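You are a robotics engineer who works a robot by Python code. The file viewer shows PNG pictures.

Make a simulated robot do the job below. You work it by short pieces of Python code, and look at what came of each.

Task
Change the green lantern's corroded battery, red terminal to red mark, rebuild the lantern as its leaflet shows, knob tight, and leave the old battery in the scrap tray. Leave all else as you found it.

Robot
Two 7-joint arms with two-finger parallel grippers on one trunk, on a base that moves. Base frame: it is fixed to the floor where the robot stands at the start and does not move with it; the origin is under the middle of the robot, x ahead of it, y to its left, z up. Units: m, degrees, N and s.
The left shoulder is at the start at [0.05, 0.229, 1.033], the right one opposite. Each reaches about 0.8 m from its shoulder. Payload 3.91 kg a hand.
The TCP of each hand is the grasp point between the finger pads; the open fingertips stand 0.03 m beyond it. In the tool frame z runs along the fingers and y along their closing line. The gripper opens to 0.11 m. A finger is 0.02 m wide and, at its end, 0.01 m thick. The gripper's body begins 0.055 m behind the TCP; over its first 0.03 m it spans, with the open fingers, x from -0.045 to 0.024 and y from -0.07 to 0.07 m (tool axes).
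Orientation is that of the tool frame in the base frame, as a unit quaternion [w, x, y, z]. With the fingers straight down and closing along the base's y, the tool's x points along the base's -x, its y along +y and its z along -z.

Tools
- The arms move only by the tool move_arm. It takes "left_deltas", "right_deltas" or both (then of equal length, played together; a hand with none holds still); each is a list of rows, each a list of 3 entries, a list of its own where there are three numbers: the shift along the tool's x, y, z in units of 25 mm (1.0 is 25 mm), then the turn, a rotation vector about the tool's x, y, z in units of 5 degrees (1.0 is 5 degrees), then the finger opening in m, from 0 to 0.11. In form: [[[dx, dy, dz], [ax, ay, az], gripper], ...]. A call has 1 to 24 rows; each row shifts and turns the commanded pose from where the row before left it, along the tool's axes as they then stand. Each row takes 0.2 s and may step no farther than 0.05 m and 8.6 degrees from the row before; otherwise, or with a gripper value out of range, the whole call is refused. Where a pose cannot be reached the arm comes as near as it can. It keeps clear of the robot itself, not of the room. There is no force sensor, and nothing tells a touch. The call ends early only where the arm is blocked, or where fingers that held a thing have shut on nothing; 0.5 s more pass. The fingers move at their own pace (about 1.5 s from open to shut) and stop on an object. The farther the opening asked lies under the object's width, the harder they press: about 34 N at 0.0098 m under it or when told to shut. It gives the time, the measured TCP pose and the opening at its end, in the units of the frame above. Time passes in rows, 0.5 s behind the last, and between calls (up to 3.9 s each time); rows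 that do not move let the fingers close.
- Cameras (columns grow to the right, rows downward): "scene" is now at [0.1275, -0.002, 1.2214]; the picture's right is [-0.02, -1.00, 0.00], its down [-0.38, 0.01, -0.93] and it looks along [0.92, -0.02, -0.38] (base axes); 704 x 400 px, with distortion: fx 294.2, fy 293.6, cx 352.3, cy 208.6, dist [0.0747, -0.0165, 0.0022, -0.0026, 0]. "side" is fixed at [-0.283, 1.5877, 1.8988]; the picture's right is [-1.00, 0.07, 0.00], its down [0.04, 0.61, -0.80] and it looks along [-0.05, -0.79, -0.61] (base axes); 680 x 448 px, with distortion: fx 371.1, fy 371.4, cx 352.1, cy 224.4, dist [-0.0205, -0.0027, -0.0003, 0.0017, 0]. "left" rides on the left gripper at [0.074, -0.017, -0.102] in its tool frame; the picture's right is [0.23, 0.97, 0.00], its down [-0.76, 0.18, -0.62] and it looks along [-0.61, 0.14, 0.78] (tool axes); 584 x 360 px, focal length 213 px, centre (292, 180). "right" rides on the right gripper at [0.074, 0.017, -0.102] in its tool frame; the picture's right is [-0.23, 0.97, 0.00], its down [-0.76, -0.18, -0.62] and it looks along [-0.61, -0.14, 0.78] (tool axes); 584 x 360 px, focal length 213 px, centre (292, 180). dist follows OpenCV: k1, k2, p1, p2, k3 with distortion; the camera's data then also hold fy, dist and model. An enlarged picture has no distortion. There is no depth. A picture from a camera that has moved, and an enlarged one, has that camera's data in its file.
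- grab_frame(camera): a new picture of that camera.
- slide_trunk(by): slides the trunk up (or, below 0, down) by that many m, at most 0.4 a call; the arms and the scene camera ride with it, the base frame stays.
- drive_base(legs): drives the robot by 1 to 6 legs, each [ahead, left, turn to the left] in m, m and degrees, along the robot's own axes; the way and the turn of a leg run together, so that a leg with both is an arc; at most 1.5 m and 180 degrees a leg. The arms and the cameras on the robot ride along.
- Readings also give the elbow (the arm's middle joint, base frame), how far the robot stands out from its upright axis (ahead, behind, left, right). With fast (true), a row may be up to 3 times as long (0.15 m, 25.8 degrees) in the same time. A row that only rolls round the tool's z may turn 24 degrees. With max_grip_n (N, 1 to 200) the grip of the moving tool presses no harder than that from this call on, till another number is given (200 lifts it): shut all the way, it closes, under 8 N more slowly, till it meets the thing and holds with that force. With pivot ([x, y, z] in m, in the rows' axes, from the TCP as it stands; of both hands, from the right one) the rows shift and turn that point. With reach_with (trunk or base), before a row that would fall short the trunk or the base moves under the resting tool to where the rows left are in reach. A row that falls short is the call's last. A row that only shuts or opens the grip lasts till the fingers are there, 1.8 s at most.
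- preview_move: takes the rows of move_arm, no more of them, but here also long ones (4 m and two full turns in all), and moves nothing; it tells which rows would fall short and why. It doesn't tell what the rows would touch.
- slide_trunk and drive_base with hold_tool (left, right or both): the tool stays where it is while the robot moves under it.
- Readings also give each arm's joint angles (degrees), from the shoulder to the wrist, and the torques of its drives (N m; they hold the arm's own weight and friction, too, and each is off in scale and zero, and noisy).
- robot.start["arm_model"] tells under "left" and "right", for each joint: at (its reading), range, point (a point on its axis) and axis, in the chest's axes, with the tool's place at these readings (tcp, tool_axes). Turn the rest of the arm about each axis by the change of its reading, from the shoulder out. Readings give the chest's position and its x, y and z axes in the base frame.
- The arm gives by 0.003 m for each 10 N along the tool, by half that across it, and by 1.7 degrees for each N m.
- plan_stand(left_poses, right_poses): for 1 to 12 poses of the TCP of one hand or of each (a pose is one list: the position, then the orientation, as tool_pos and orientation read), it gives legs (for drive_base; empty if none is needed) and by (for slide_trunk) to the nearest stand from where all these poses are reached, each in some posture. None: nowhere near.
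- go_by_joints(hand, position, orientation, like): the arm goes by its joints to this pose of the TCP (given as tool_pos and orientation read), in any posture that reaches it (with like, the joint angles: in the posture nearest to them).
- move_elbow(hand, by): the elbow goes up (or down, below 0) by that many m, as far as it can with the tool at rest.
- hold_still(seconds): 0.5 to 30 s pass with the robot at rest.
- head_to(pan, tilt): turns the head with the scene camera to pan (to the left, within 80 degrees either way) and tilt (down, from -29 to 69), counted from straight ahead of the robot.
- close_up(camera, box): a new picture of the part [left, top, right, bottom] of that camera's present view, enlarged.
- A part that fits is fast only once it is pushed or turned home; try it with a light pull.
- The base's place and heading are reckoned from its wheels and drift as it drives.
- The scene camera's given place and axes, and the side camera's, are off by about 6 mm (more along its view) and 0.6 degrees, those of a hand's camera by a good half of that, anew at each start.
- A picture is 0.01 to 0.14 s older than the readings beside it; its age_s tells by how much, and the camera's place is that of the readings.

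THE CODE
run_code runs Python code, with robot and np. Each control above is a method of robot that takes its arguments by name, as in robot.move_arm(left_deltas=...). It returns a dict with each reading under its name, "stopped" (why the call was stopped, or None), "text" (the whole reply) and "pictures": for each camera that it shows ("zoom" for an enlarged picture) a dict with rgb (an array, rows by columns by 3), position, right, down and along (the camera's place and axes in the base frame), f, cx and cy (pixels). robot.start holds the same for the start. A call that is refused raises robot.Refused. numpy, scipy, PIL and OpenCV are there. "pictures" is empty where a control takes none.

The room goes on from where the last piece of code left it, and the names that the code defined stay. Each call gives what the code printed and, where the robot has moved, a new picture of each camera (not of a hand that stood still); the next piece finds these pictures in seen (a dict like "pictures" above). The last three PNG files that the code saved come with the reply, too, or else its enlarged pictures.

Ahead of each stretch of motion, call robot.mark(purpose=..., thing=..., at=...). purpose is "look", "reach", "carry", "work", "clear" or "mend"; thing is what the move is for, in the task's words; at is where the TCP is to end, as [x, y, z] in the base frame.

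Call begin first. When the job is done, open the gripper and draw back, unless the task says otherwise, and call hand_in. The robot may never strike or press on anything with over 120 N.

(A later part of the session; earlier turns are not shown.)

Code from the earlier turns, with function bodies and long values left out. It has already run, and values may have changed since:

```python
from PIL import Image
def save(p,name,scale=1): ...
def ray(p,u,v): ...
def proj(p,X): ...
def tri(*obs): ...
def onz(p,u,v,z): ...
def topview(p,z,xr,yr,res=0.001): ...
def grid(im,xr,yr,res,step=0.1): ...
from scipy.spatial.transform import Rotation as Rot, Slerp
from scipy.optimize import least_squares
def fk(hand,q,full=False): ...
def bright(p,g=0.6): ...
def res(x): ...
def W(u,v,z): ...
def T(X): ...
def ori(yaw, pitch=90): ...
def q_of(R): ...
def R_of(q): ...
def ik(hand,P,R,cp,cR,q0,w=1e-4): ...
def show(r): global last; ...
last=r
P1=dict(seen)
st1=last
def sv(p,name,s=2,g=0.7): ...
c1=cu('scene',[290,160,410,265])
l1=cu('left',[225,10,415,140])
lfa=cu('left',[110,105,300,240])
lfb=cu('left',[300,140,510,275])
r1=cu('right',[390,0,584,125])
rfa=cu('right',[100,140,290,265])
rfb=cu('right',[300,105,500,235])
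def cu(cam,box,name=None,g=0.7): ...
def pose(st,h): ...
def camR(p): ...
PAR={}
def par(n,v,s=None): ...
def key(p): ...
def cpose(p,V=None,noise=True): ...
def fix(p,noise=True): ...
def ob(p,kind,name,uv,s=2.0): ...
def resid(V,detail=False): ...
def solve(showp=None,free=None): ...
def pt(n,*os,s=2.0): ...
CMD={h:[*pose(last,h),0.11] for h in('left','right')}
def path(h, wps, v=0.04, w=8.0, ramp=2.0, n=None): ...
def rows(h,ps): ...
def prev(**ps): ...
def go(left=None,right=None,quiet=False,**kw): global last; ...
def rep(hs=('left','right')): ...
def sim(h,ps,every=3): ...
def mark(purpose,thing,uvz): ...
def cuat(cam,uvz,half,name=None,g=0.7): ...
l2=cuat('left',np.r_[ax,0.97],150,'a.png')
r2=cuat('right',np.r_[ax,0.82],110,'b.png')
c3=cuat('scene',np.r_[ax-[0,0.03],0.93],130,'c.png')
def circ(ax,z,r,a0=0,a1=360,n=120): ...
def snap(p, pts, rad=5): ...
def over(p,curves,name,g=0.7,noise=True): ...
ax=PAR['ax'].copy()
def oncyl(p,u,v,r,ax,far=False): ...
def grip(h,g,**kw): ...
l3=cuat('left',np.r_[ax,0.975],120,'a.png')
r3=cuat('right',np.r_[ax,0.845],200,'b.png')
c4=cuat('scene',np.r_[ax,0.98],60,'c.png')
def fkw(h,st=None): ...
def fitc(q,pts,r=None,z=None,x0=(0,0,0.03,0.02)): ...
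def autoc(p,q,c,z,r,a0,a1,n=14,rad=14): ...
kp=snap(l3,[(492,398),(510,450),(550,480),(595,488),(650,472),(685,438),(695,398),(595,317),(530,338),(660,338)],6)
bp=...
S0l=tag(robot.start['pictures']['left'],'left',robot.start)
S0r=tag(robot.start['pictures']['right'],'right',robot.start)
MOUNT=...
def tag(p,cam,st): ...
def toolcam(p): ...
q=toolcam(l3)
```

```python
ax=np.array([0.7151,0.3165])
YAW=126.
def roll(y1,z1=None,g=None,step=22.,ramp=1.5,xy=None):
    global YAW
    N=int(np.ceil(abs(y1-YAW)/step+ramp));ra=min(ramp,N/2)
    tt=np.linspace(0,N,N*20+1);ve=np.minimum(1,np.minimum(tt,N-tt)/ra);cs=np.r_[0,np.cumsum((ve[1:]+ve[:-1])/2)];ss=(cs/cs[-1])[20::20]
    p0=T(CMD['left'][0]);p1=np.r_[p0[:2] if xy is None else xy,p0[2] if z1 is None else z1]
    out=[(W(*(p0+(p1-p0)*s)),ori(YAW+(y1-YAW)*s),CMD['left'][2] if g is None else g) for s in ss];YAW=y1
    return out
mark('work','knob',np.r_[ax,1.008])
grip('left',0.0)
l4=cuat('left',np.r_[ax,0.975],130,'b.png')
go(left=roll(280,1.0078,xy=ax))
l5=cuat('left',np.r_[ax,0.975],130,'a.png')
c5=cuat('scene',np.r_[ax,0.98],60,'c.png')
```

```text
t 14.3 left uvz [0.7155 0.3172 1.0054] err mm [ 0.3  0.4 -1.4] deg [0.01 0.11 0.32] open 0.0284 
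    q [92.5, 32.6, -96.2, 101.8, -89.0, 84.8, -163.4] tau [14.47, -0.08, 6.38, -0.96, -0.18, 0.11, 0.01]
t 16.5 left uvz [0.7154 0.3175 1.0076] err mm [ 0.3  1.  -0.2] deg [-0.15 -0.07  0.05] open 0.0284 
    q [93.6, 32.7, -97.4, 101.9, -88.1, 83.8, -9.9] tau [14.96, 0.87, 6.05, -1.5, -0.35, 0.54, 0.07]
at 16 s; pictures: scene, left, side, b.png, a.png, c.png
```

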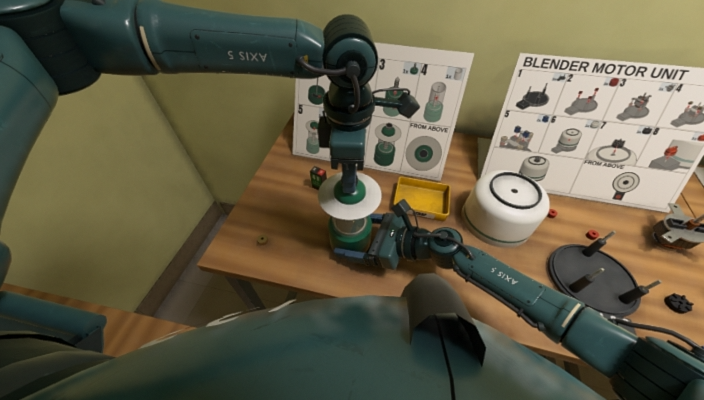

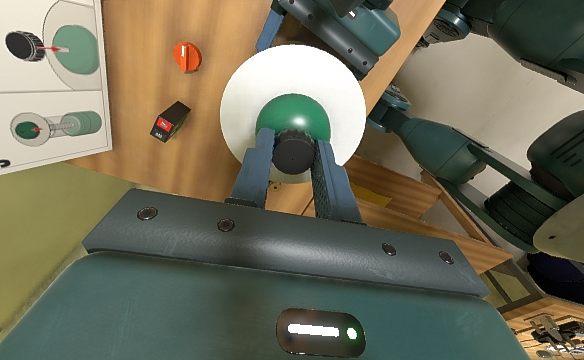

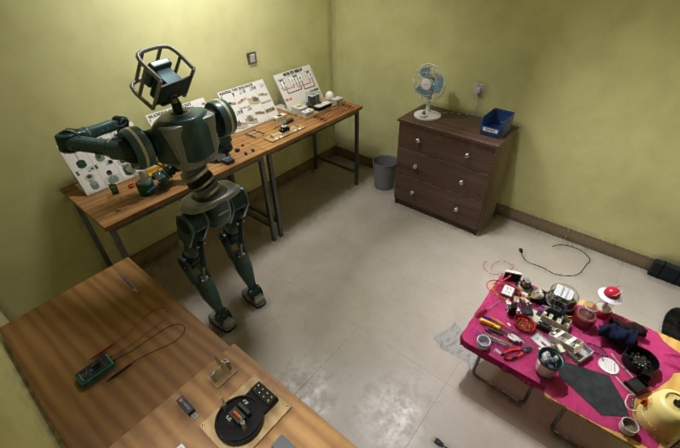

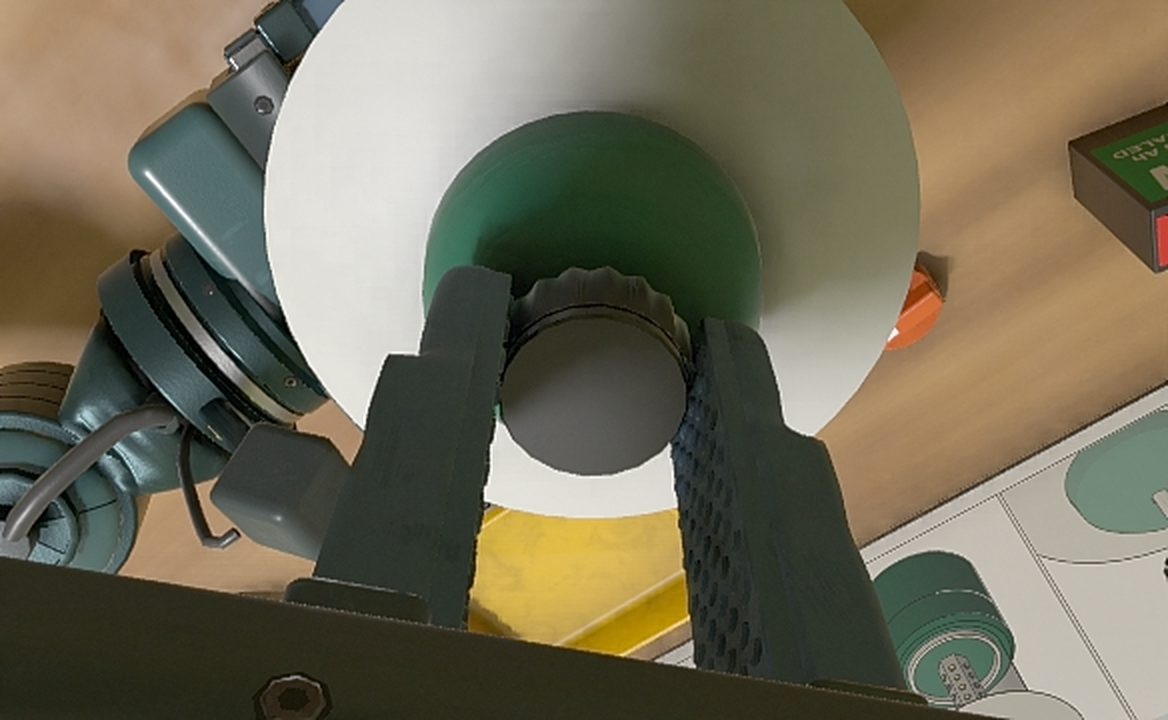

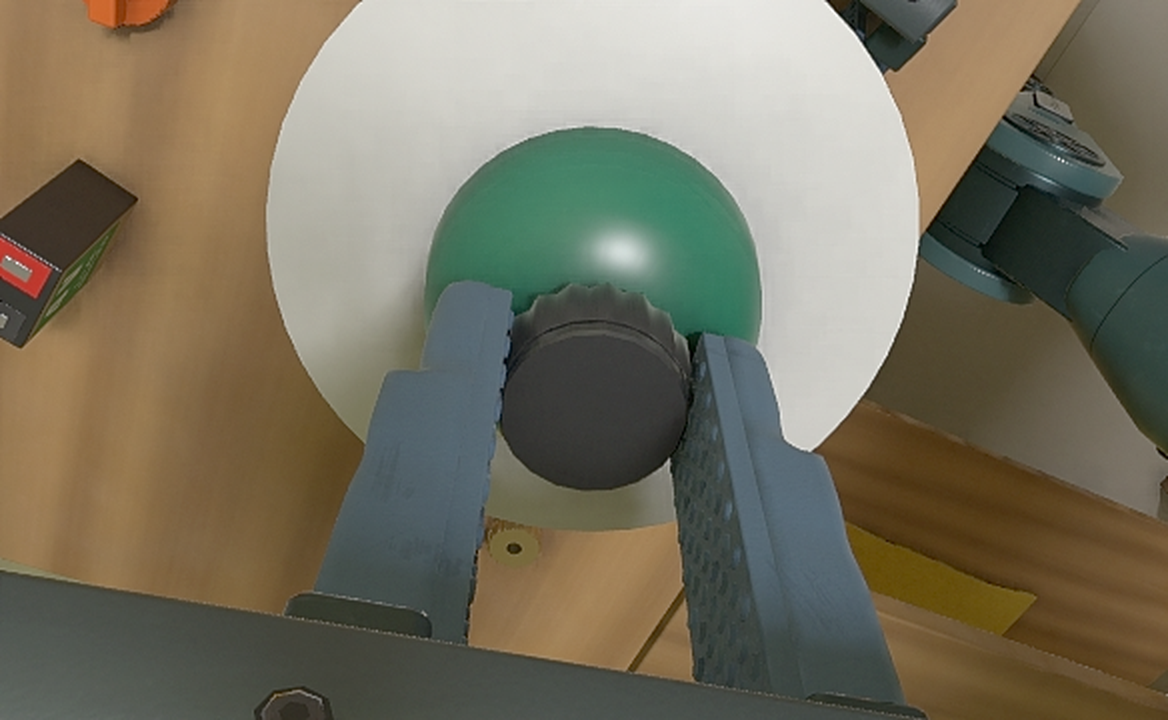

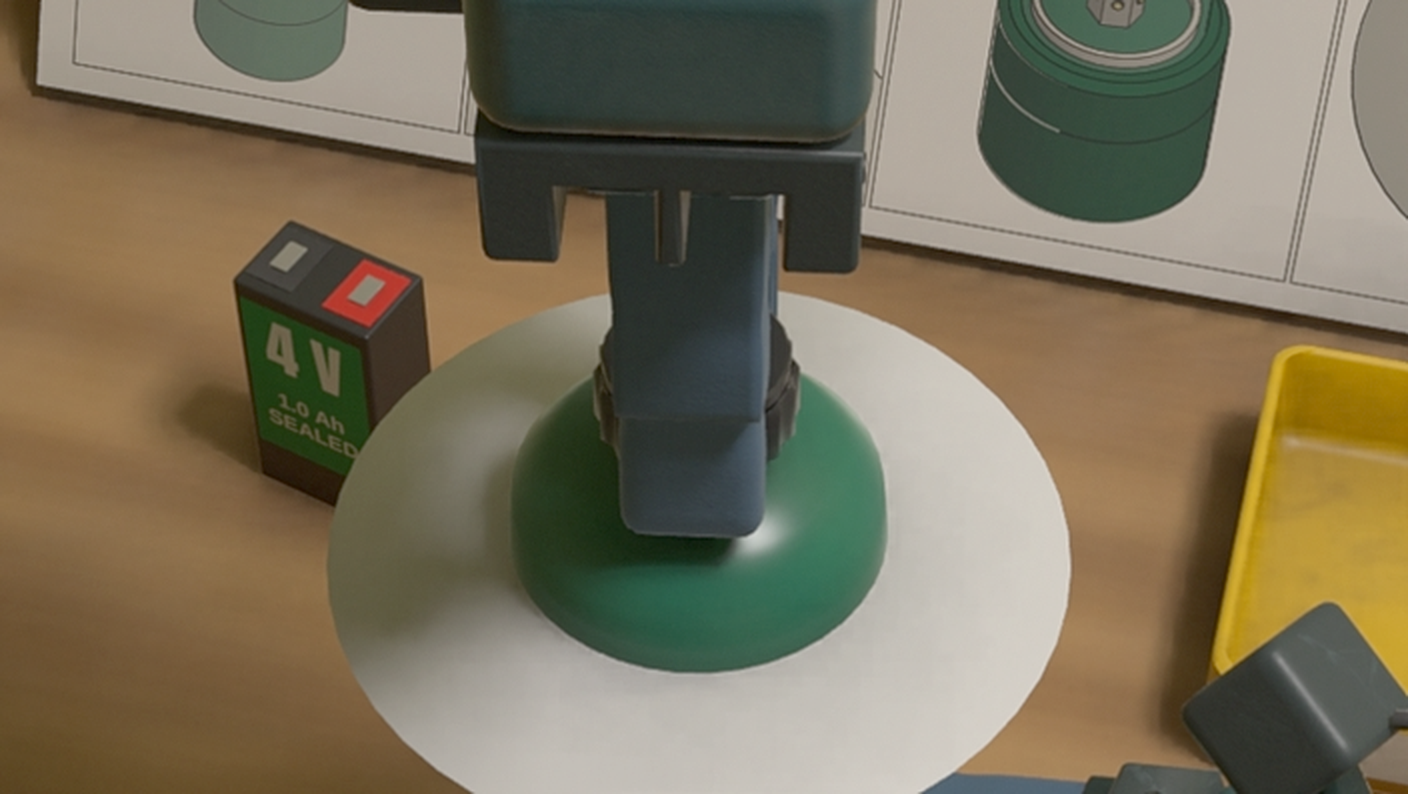

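```python
def kb(name=None,kz=0.0167,bz=0.061,p=None):
    p=p or cu('left',[172,38,412,186]);q=toolcam(p)
    kp=np.r_[autoc(p,q,(-0.0007,0),kz,0.0141,120,240,8,10)]
    bp=np.r_[autoc(p,q,(-0.0007,0),bz,0.059,-115,115,24,20),autoc(p,q,(-0.0007,0),bz,0.059,168,192,4,20)]
    bp=bp[bp[:,1]>10]
    print('knob',fitc(q,kp,r=0.0141),'brim',fitc(q,bp,r=0.059))
    if name: sv(p,name)
    return p
kb(p=l4);kb(p=l5);l5b=kb('a.png')
r4=cuat('right',np.r_[PAR['ax'],0.845],200,'b.png');rep()
```

```text
knob (array([ 0.0005, -0.0003,  0.0149,  0.0141]), np.float64(5e-05)) brim (array([-0.0008, -0.0001,  0.0605,  0.059 ]), np.float64(0.00033))
knob (array([-0.0006, -0.0001,  0.0164,  0.0141]), np.float64(3e-05)) brim (array([-0.0009, -0.0001,  0.0599,  0.059 ]), np.float64(0.00127))
knob (array([-0.0003, -0.0001,  0.016 ,  0.0141]), np.float64(3e-05)) brim (array([-0.0006,  0.    ,  0.0608,  0.059 ]), np.float64(0.00035))
t 16.5 left uvz [0.7154 0.3175 1.0076] err mm [ 0.3  1.  -0.2] deg [-0.15 -0.07  0.05] open 0.0284 
    q [93.6, 32.7, -97.4, 101.9, -88.1, 83.8, -9.9] tau [14.96, 0.87, 6.05, -1.5, -0.35, 0.54, 0.07]
t 16.5 right uvz [0.7117 0.3002 0.814 ] err mm [-0.6  0.  -0.2] deg [-0.34  0.23  0.22] open 0.0911 
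    q [38.0, 17.8, -73.2, 72.0, -59.6, 26.7, -85.8] tau [11.06, -1.66, 3.54, 3.94, 0.33, 0.05, 0.13]
at 16 s; pictures: a.png, b.png
```

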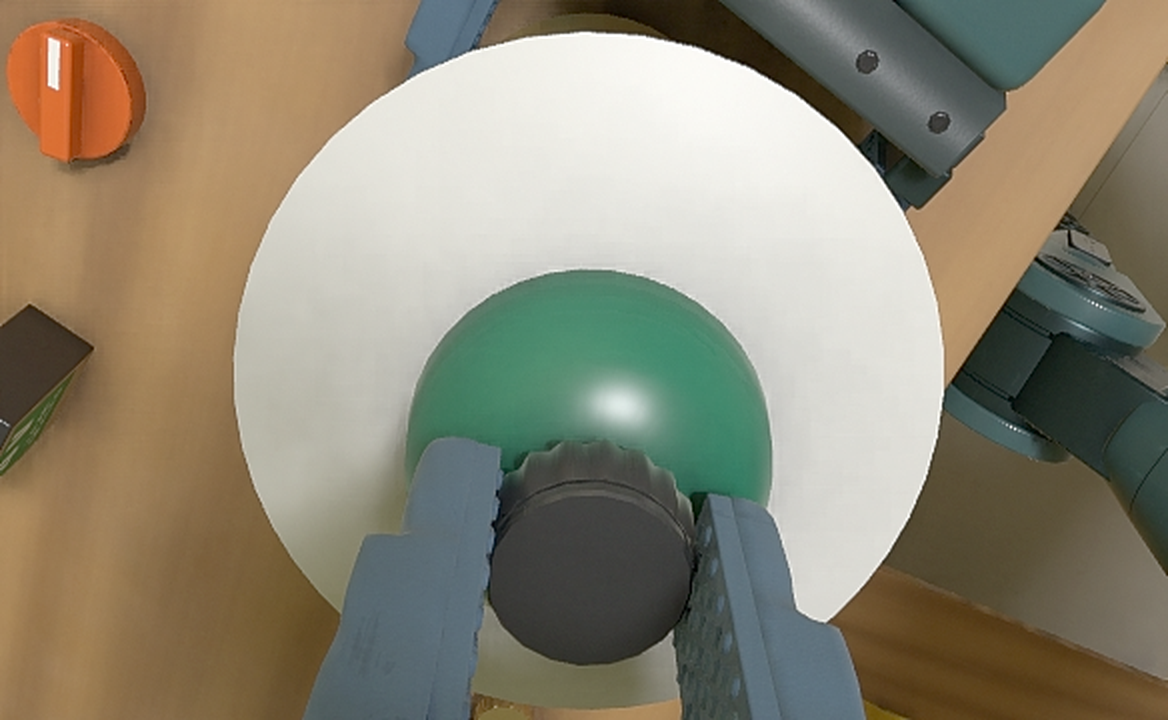

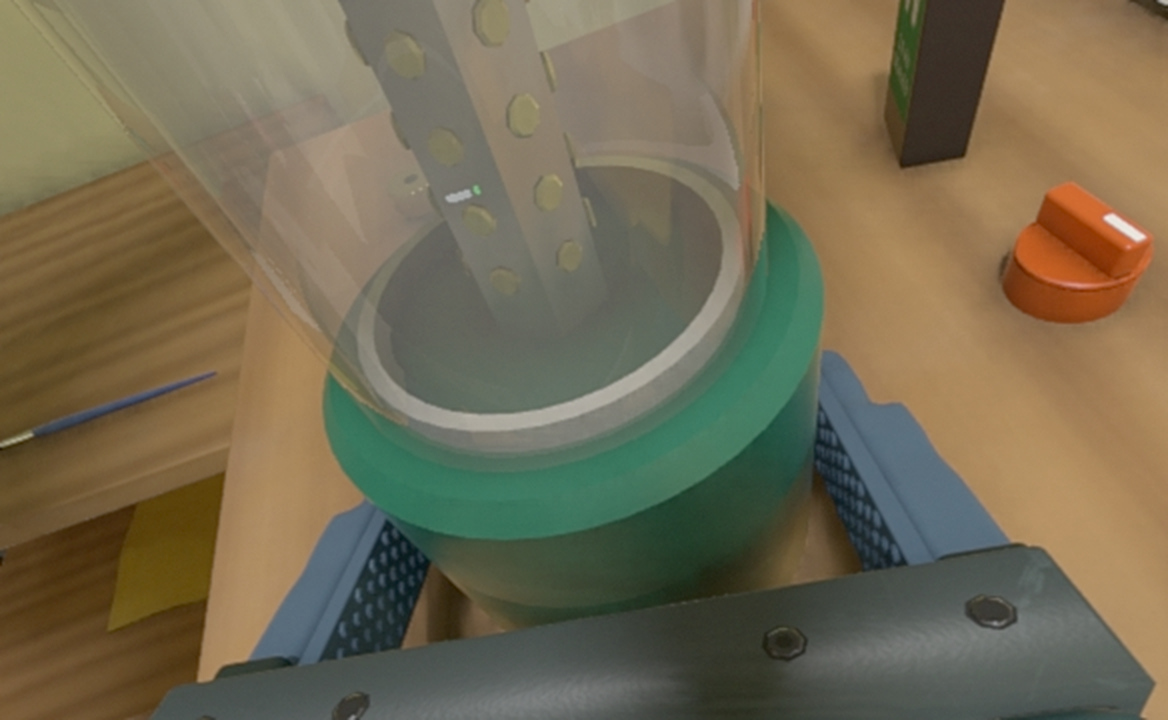

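```python
go(left=roll(456,1.0076))
l6=kb('a.png')
r5=cu('right',[78,0,478,247],'b.png');rep(['right'])
c6=cuat('scene',np.r_[ax,0.98],60,'c.png')
```

```text
t 19.0 left uvz [0.7159 0.3177 1.0079] err mm [0.8 1.2 0.3] deg [ 0.11 -0.04  0.36] open 0.0284 
    q [95.4, 32.3, -99.8, 101.7, -86.9, 82.3, 166.4] tau [14.92, 0.05, 6.05, -1.05, -0.24, 0.09, 0.1]
knob (array([ 0.0081, -0.0022,  0.0048,  0.0141]), np.float64(0.00022)) brim (array([-0.0008, -0.0001,  0.0612,  0.059 ]), np.float64(0.00024))
t 19.0 right uvz [0.7118 0.3002 0.8138] err mm [-0.5 -0.  -0.4] deg [-0.08  0.37  0.27] open 0.0911 
    q [37.7, 17.6, -72.8, 71.6, -59.2, 27.1, -86.4] tau [10.91, -1.74, 3.95, 5.21, 0.39, 0.1, 0.0]
at 19 s; pictures: scene, left, side, a.png, b.png, c.png
```

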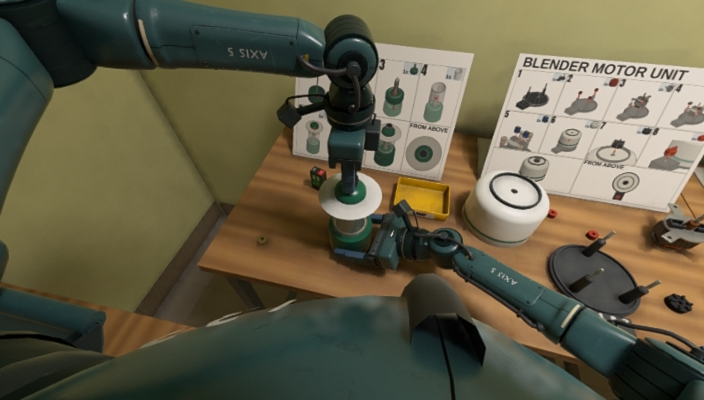

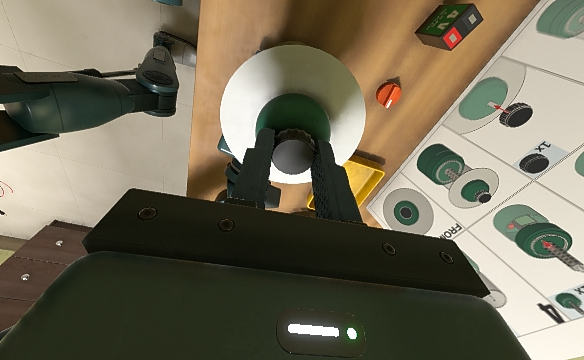

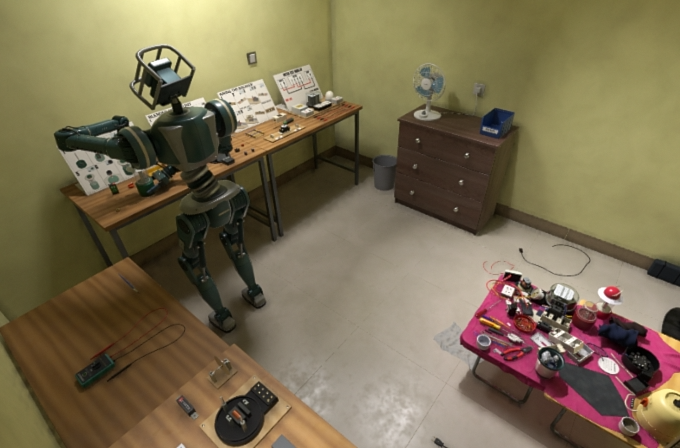

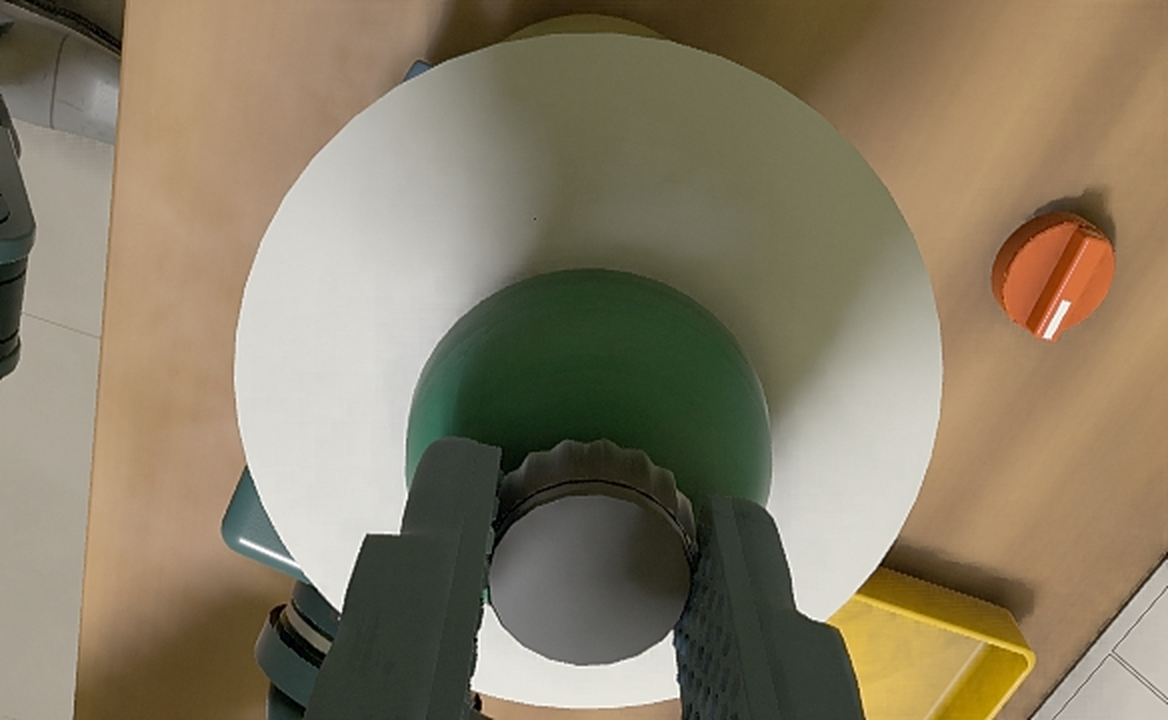

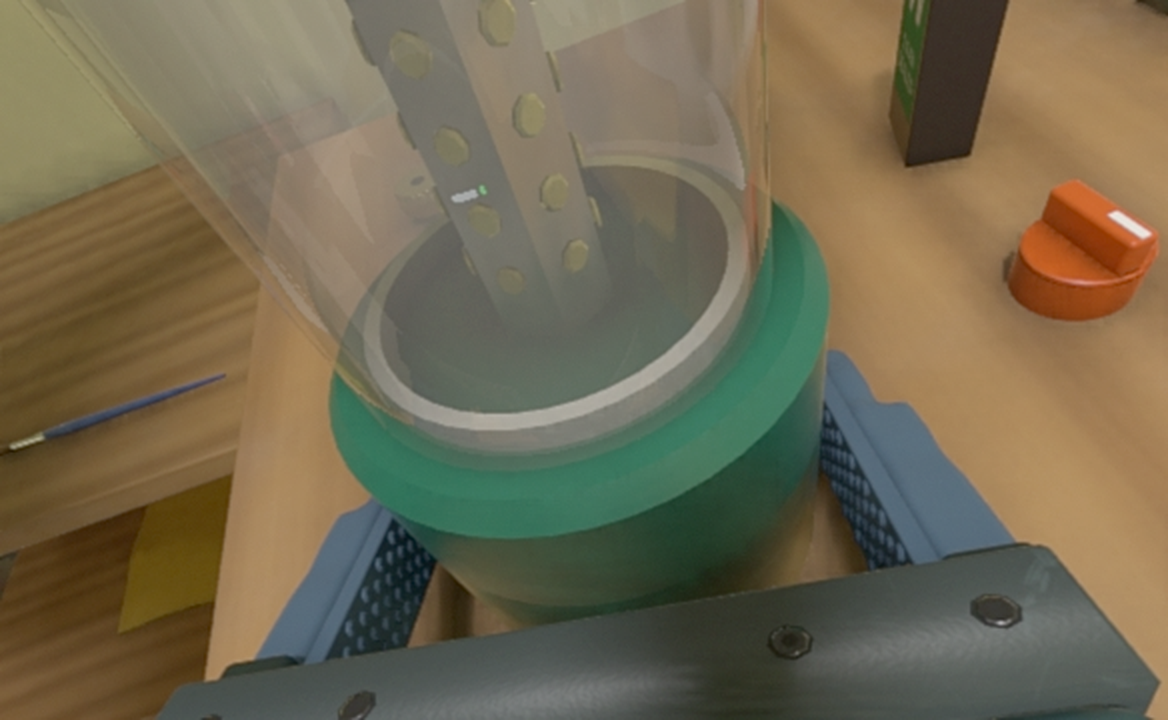

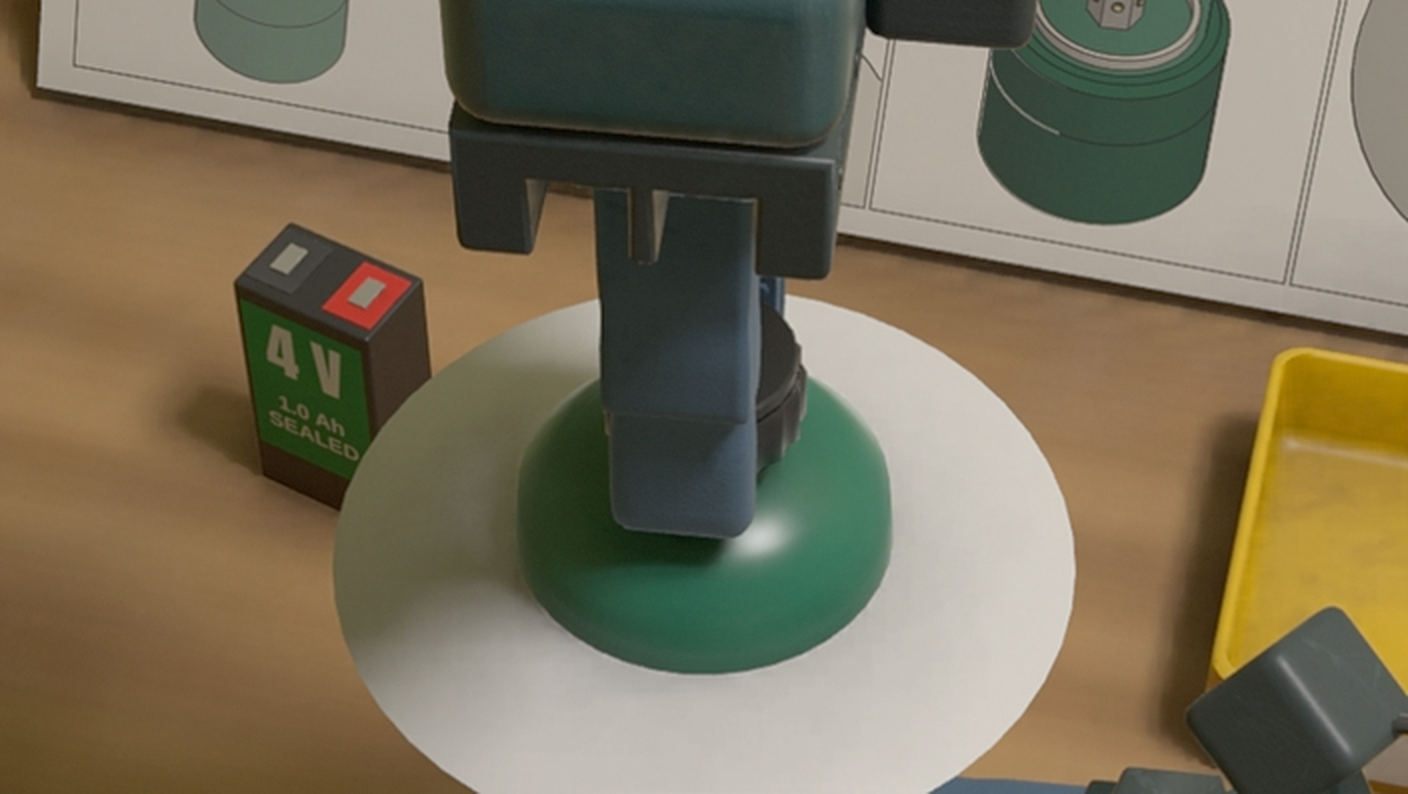

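```python
go(left=path('left',[(np.r_[ax,1.0098],)],n=1))
l7=kb('a.png');rep(['right'])
```

```text
t 19.3 left uvz [0.7158 0.3178 1.0079] err mm [ 0.7  1.3 -1.9] deg [ 0.11 -0.04  0.36] open 0.0284 
    q [95.5, 32.4, -99.8, 101.8, -86.9, 82.3, 166.4] tau [16.63, 0.47, 7.92, -0.99, 0.07, 0.28, 0.0]
knob (array([ 0.0081, -0.0022,  0.0048,  0.0141]), np.float64(0.00022)) brim (array([-0.0008, -0.0001,  0.0613,  0.059 ]), np.float64(0.00024))
t 19.3 right uvz [0.7118 0.3002 0.8138] err mm [-0.5 -0.  -0.4] deg [-0.18  0.32  0.17] open 0.0911 
    q [37.7, 17.7, -72.8, 71.8, -59.3, 27.0, -86.3] tau [11.7, -1.49, 3.52, 4.89, 0.21, -0.03, 0.03]
at 19 s; pictures: scene, side, a.png
```

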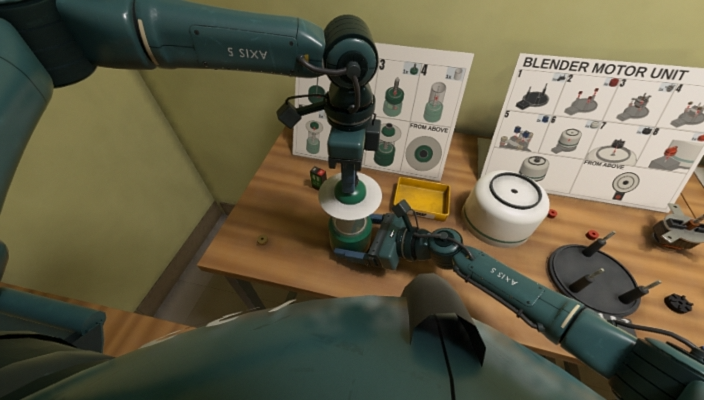

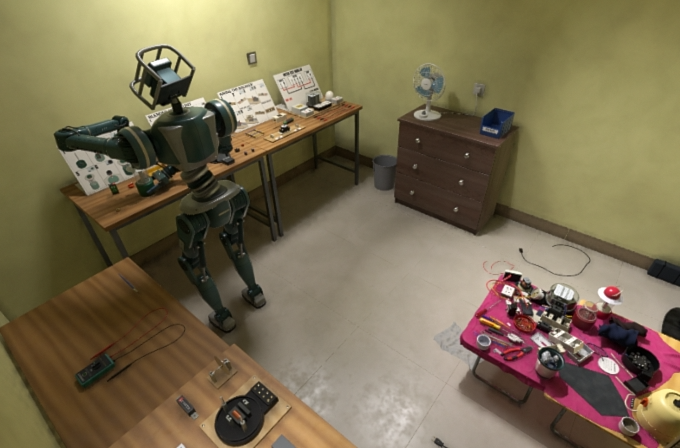

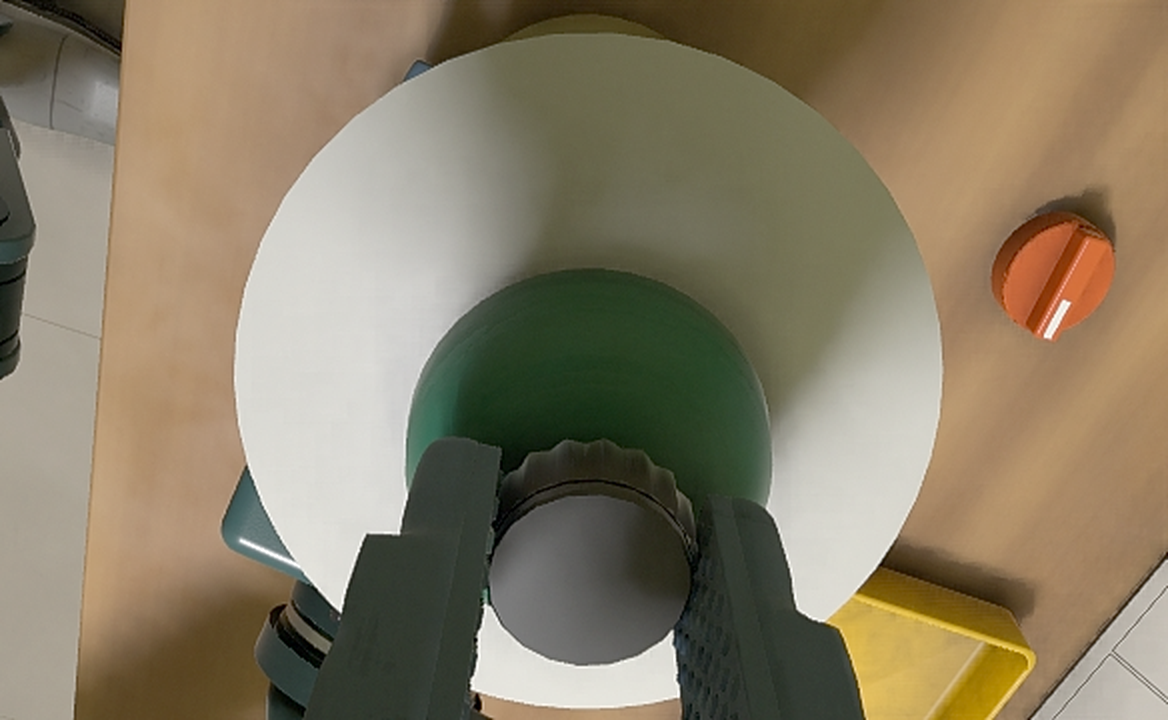

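```python
l7=kb();print(robot.preview_move(left_deltas=[[[0,0,0],[0,0,0],0.0]]))
Image.new('RGB',(8,8)).save('a.png')
```

```text
knob (array([ 0.0081, -0.0022,  0.0048,  0.0141]), np.float64(0.00022)) brim (array([-0.0008, -0.0001,  0.0612,  0.059 ]), np.float64(0.00024))
{'stopped': None, 'text': 'every row is in reach', 'every row is in reach': '', 'pictures': {}}
at 19 s; pictures: scene, side, a.png
```

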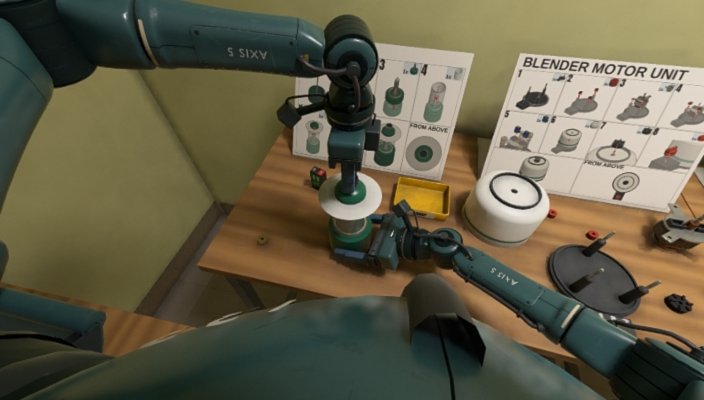

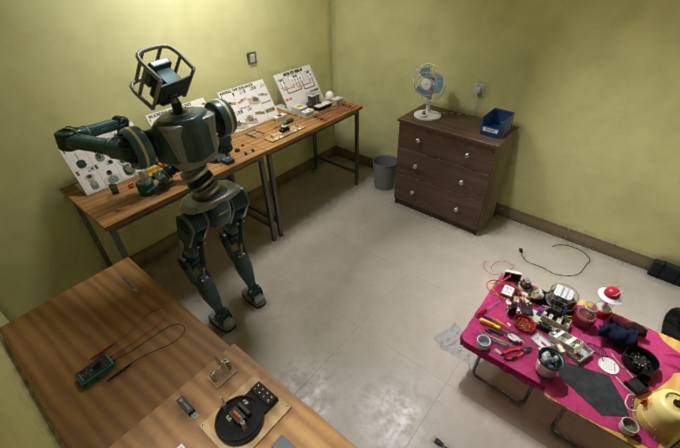

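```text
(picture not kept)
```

```python
mark('work','knob',np.r_[ax,1.0105])
go(left=[(W(*ax,1.0076),CMD['left'][1],0.039)]*2,quiet=True)
go(left=roll(124,1.0072))
l8=kb('a.png',kz=0.0167)
grip('left',0.0)
go(left=roll(456,1.0105))
l9=kb('b.png',bz=0.0625);rep(['right'])
```

```text
t 23.7 left uvz [0.7156 0.3177 1.0067] err mm [ 0.5  1.2 -0.5] deg [-0.2   0.26 -0.28] open 0.0391 
    q [91.9, 32.7, -95.4, 101.4, -89.0, 85.4, -166.3] tau [13.83, -0.44, 6.52, -0.59, -0.01, 0.1, 0.02]
knob (array([-0.0007, -0.001 ,  0.0165,  0.0141]), np.float64(1e-05)) brim (array([-0.0005, -0.0007,  0.0606,  0.059 ]), np.float64(0.00018))
t 24.2 left uvz [0.7152 0.3175 1.0067] err mm [ 0.1  1.  -0.5] deg [-0.1   0.13  0.13] open 0.0288 
    q [91.9, 32.7, -95.4, 101.5, -89.0, 85.4, -165.9] tau [14.71, 0.05, 6.4, -1.05, -0.29, 0.12, 0.07]
t 28.1 left uvz [0.7159 0.3169 1.0079] err mm [ 0.8  0.4 -2.6] deg [-0.13  0.3   0.26] open 0.0288 
    q [95.4, 32.3, -99.7, 101.3, -86.5, 82.4, 165.9] tau [16.86, -0.4, 8.05, -1.24, -0.47, 0.09, 0.06]
knob (array([-0.0004, -0.0001,  0.0161,  0.0141]), np.float64(1e-05)) brim (array([-0.0005,  0.0003,  0.0616,  0.059 ]), np.float64(0.00044))
t 28.1 right uvz [0.7121 0.3002 0.8139] err mm [-0.1  0.  -0.3] deg [-0.16  0.56  0.08] open 0.0911 
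    q [37.7, 17.6, -72.8, 71.6, -59.2, 27.1, -86.2] tau [10.64, -1.33, 3.23, 5.38, 0.24, 0.16, -0.05]
at 28 s; pictures: scene, side, a.png, b.png
```

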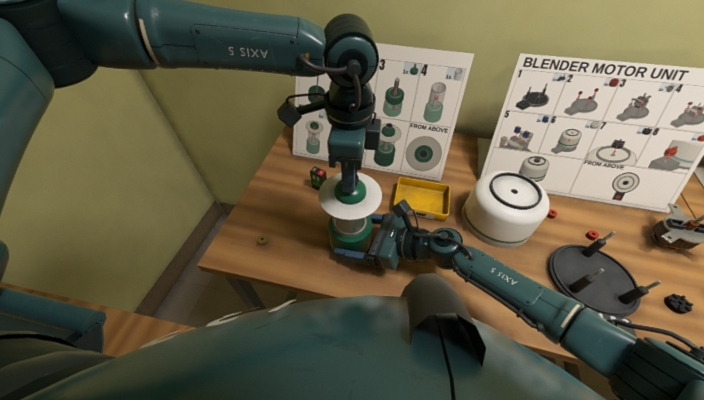

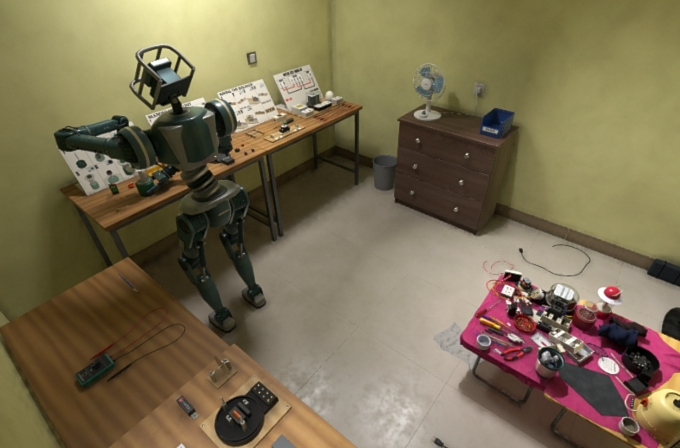

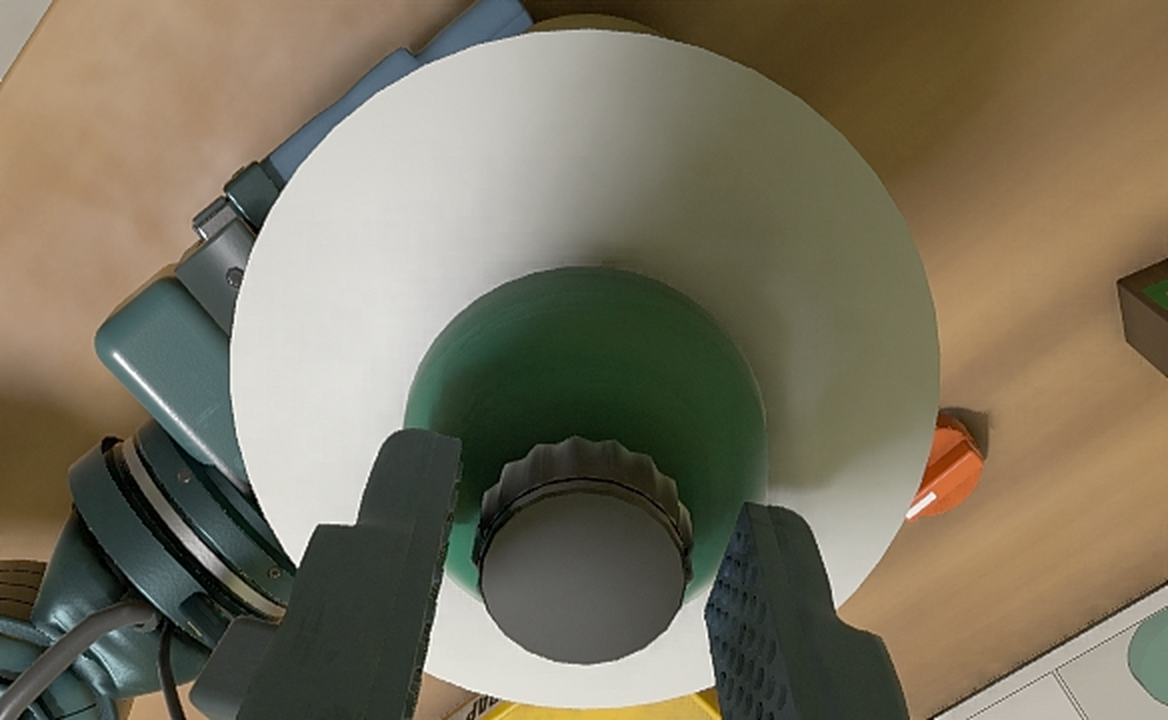

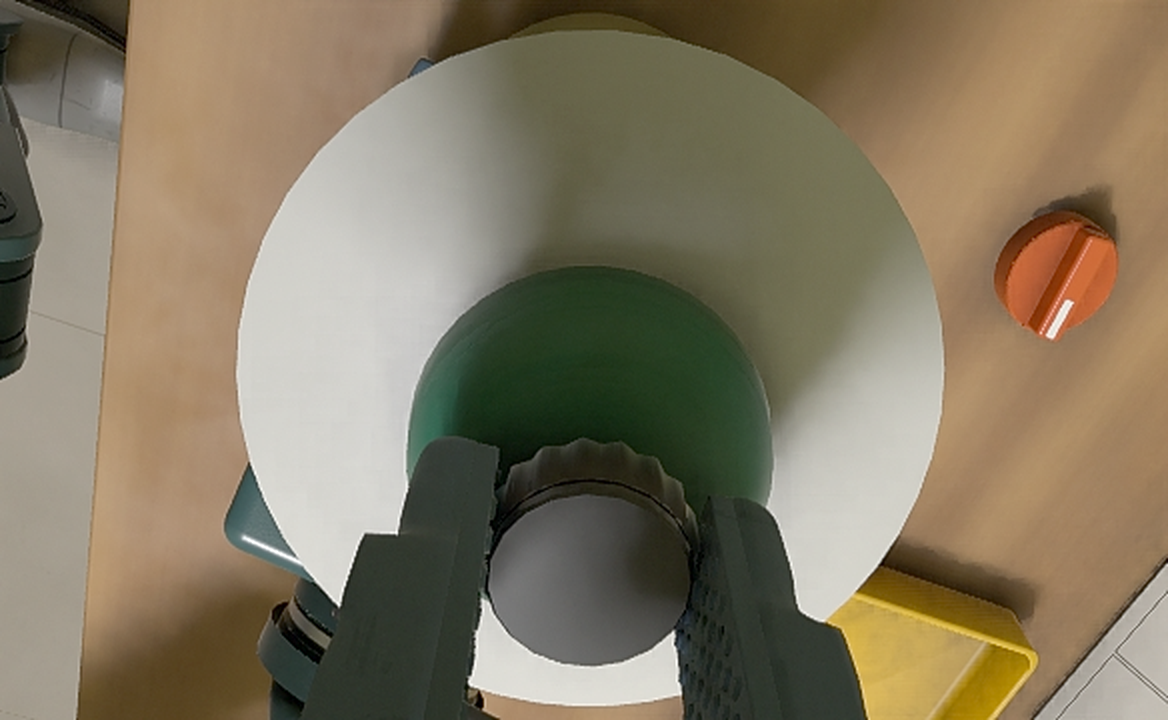

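```python
def unscrew(z0):
    mark('work','knob',np.r_[ax,z0+0.0033])
    go(left=[(W(*ax,z0+0.0003),CMD['left'][1],0.039)]*2+roll(124,z0,g=0.039)[:0],quiet=True) if False else None
def stroke_off(z0):
    mark('work','knob',np.r_[ax,z0+0.0033])
    go(left=[(W(*ax,z0+0.0003),CMD['left'][1],0.039)]*2,quiet=True)
    go(left=roll(124,z0))
    grip('left',0.0,quiet=True)
    go(left=roll(456,z0+0.0033))
stroke_off(1.0081)
l10=kb('b.png',bz=0.0635);rep(['right'])
```

```text
t 32.7 left uvz [0.7157 0.3173 1.0081] err mm [0.6 0.8 0. ] deg [-0.1   0.13 -0.19] open 0.0388 
    q [92.6, 32.7, -96.1, 101.4, -88.5, 84.9, -166.3] tau [13.72, -0.91, 6.31, -1.03, 0.0, 0.05, 0.02]
t 37.0 left uvz [0.7141 0.3176 1.0096] err mm [-1.   1.1 -1.8] deg [-0.07  0.15  0.16] open 0.0286 
    q [96.2, 32.2, -100.2, 101.7, -86.2, 82.2, 166.2] tau [17.04, 0.13, 8.56, -2.03, -0.42, 0.07, 0.08]
knob (array([-0.0001, -0.0002,  0.0156,  0.0141]), np.float64(2e-05)) brim (array([-0.0007,  0.0001,  0.063 ,  0.059 ]), np.float64(0.00013))
t 37.0 right uvz [0.7117 0.3002 0.8141] err mm [-0.6  0.  -0.1] deg [-0.01  0.3   0.09] open 0.0911 
    q [37.7, 17.8, -72.9, 72.0, -59.4, 26.8, -86.1] tau [11.04, -2.16, 2.66, 4.88, 0.15, 0.26, -0.08]
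at 37 s; pictures: scene, side, b.png
```

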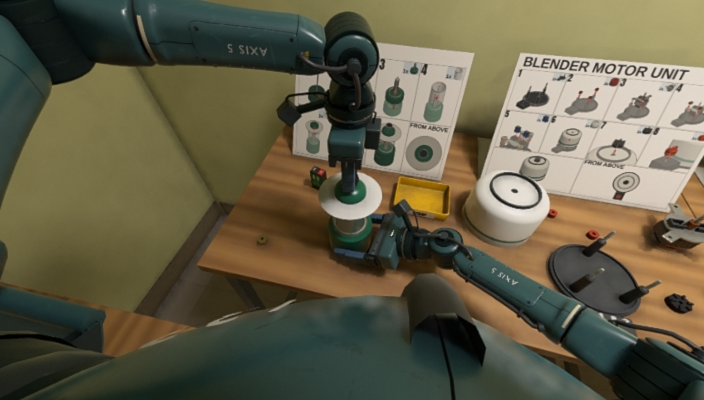

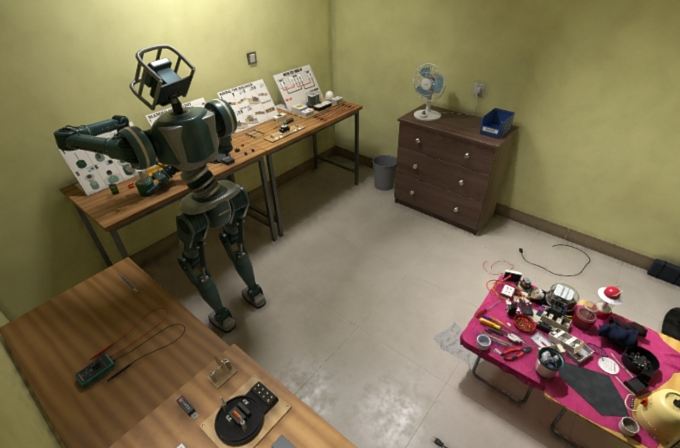

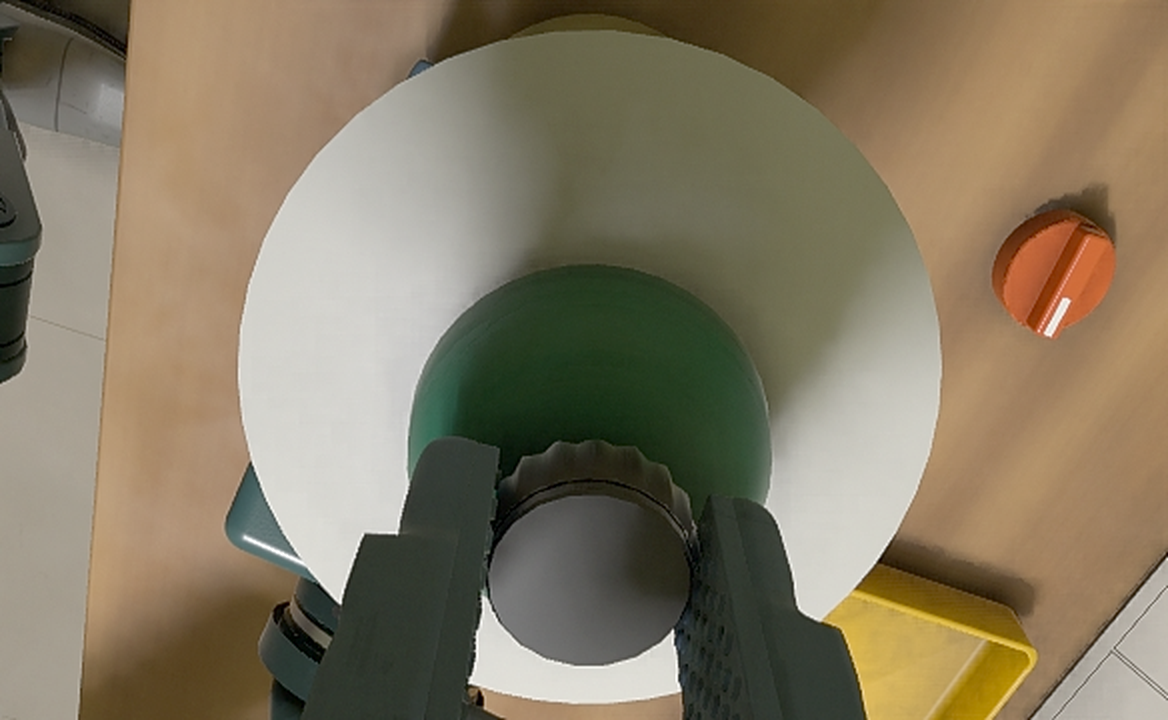

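```python
stroke_off(1.0090)
l11=kb('b.png',bz=0.0645);rep(['right'])
```

```text
t 41.6 left uvz [0.7151 0.3161 1.0091] err mm [-0.  -0.4  0.1] deg [-0.34  0.04 -0.19] open 0.0385 
    q [92.5, 32.8, -95.6, 101.6, -88.6, 85.2, -166.3] tau [14.0, -0.53, 6.59, -0.9, 0.02, 0.1, 0.03]
t 45.9 left uvz [0.7143 0.3154 1.0096] err mm [-0.8 -1.1 -2.7] deg [0.12 0.32 0.  ] open 0.0281 
    q [97.7, 31.7, -101.7, 101.3, -84.7, 81.4, 165.7] tau [16.6, -0.31, 8.46, -1.64, -0.45, -0.1, 0.06]
knob (array([ 0.0104, -0.0027,  0.003 ,  0.0141]), np.float64(0.00023)) brim (array([-0.0001,  0.0001,  0.0646,  0.059 ]), np.float64(6e-05))
t 45.9 right uvz [0.7118 0.2999 0.8139] err mm [-0.5 -0.3 -0.3] deg [-0.07  0.52  0.06] open 0.0911 
    q [37.8, 17.9, -72.9, 72.2, -59.3, 26.9, -85.9] tau [11.06, -2.78, 3.26, 4.7, 0.22, 0.35, -0.22]
at 46 s; pictures: scene, side, b.png
```

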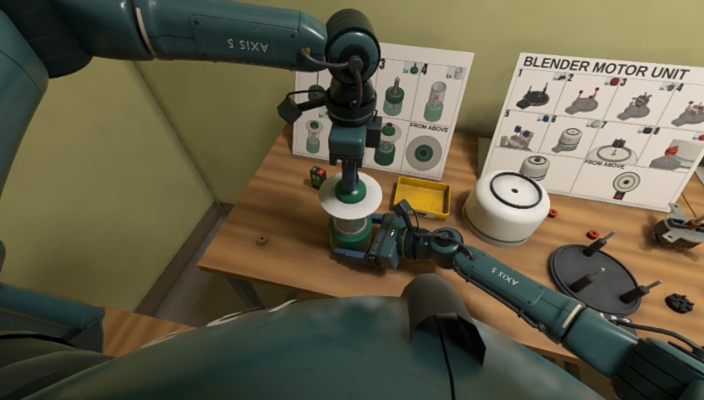

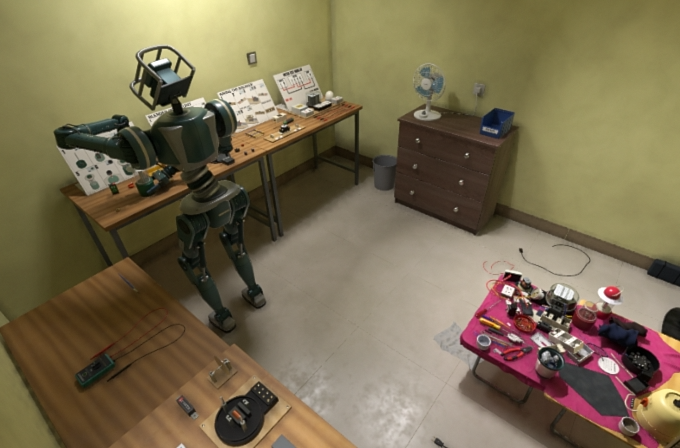

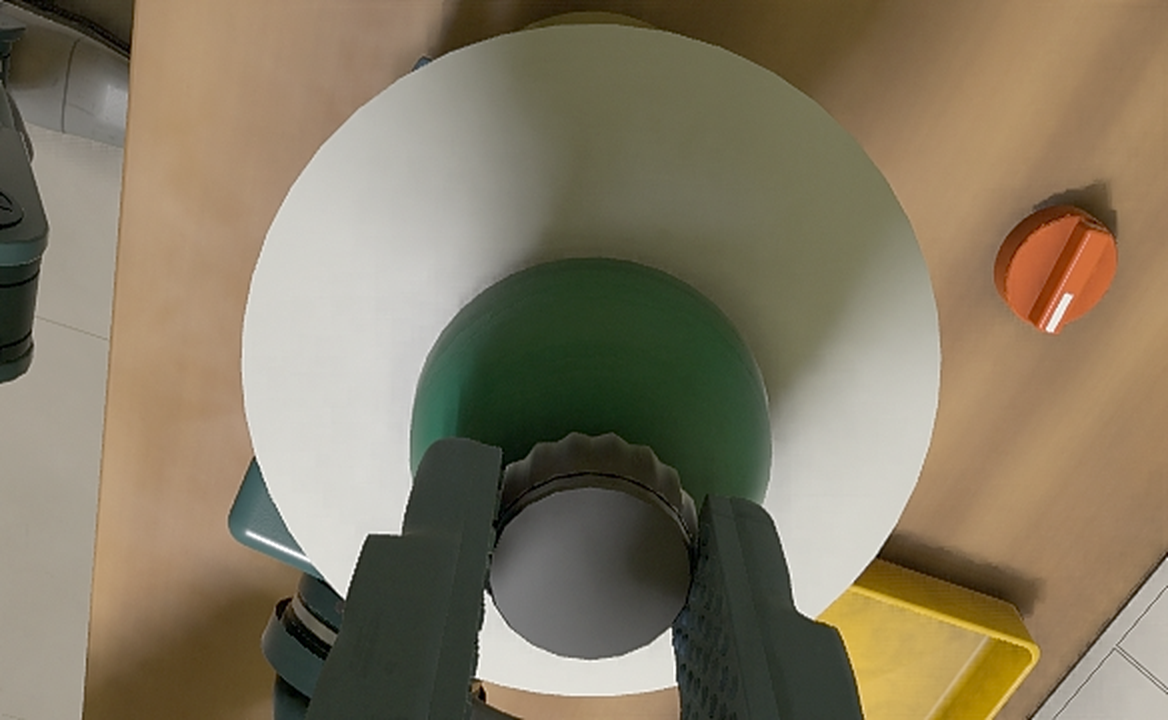

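```python
def gap(p,bz,kz=0.0165):
    q=toolcam(p)
    bp=np.r_[autoc(p,q,(-0.0005,0),bz,0.059,-115,115,24,20),autoc(p,q,(-0.0005,0),bz,0.059,170,190,4,20)];bp=bp[bp[:,1]>10]
    for _ in range(3):
        b,_s=fitc(q,bp,r=0.059);e=np.array([abs(np.linalg.norm(onz(q,u/2,v/2,b[2])[:2]-b[:2])-.059) for u,v in bp]);bp=bp[e<max(2*e.std(),0.0002)]
    kp=autoc(p,q,b[:2],kz,0.0141,160,215,7,14)
    f=lambda z:[np.linalg.norm(onz(q,u/2,v/2,z[0])[:2]-b[:2])-.0141 for u,v in kp]
    k=least_squares(f,[kz],x_scale=1e-3,loss='soft_l1',f_scale=1e-4).x[0]
    print('brim',b[:3]*1e3,'knob z %.2f gap %.2f'%(k*1e3,(b[2]-k)*1e3));return b,k
for p,bz in [(l4,.060),(l5b,.061),(l6,.061),(l8,.061),(l9,.062),(l10,.063),(l11,.0645)]: gap(p,bz)
sv(cu('side',[120,140,165,185]),'a.png')
```

```text
brim [-0.8977 -0.1793 60.3689] knob z 16.88 gap 43.49
brim [-0.7145 -0.0925 60.8456] knob z 16.63 gap 44.22
brim [-0.8441 -0.1329 61.2541] knob z 16.75 gap 44.50
brim [-0.5513 -0.7461 60.7303] knob z 16.31 gap 44.42
brim [-0.5     0.1239 61.7675] knob z 16.15 gap 45.61
brim [-0.6822  0.0439 62.8155] knob z 16.40 gap 46.42
brim [-0.1076  0.1418 64.5502] knob z 17.22 gap 47.33
at 46 s; pictures: a.png
```

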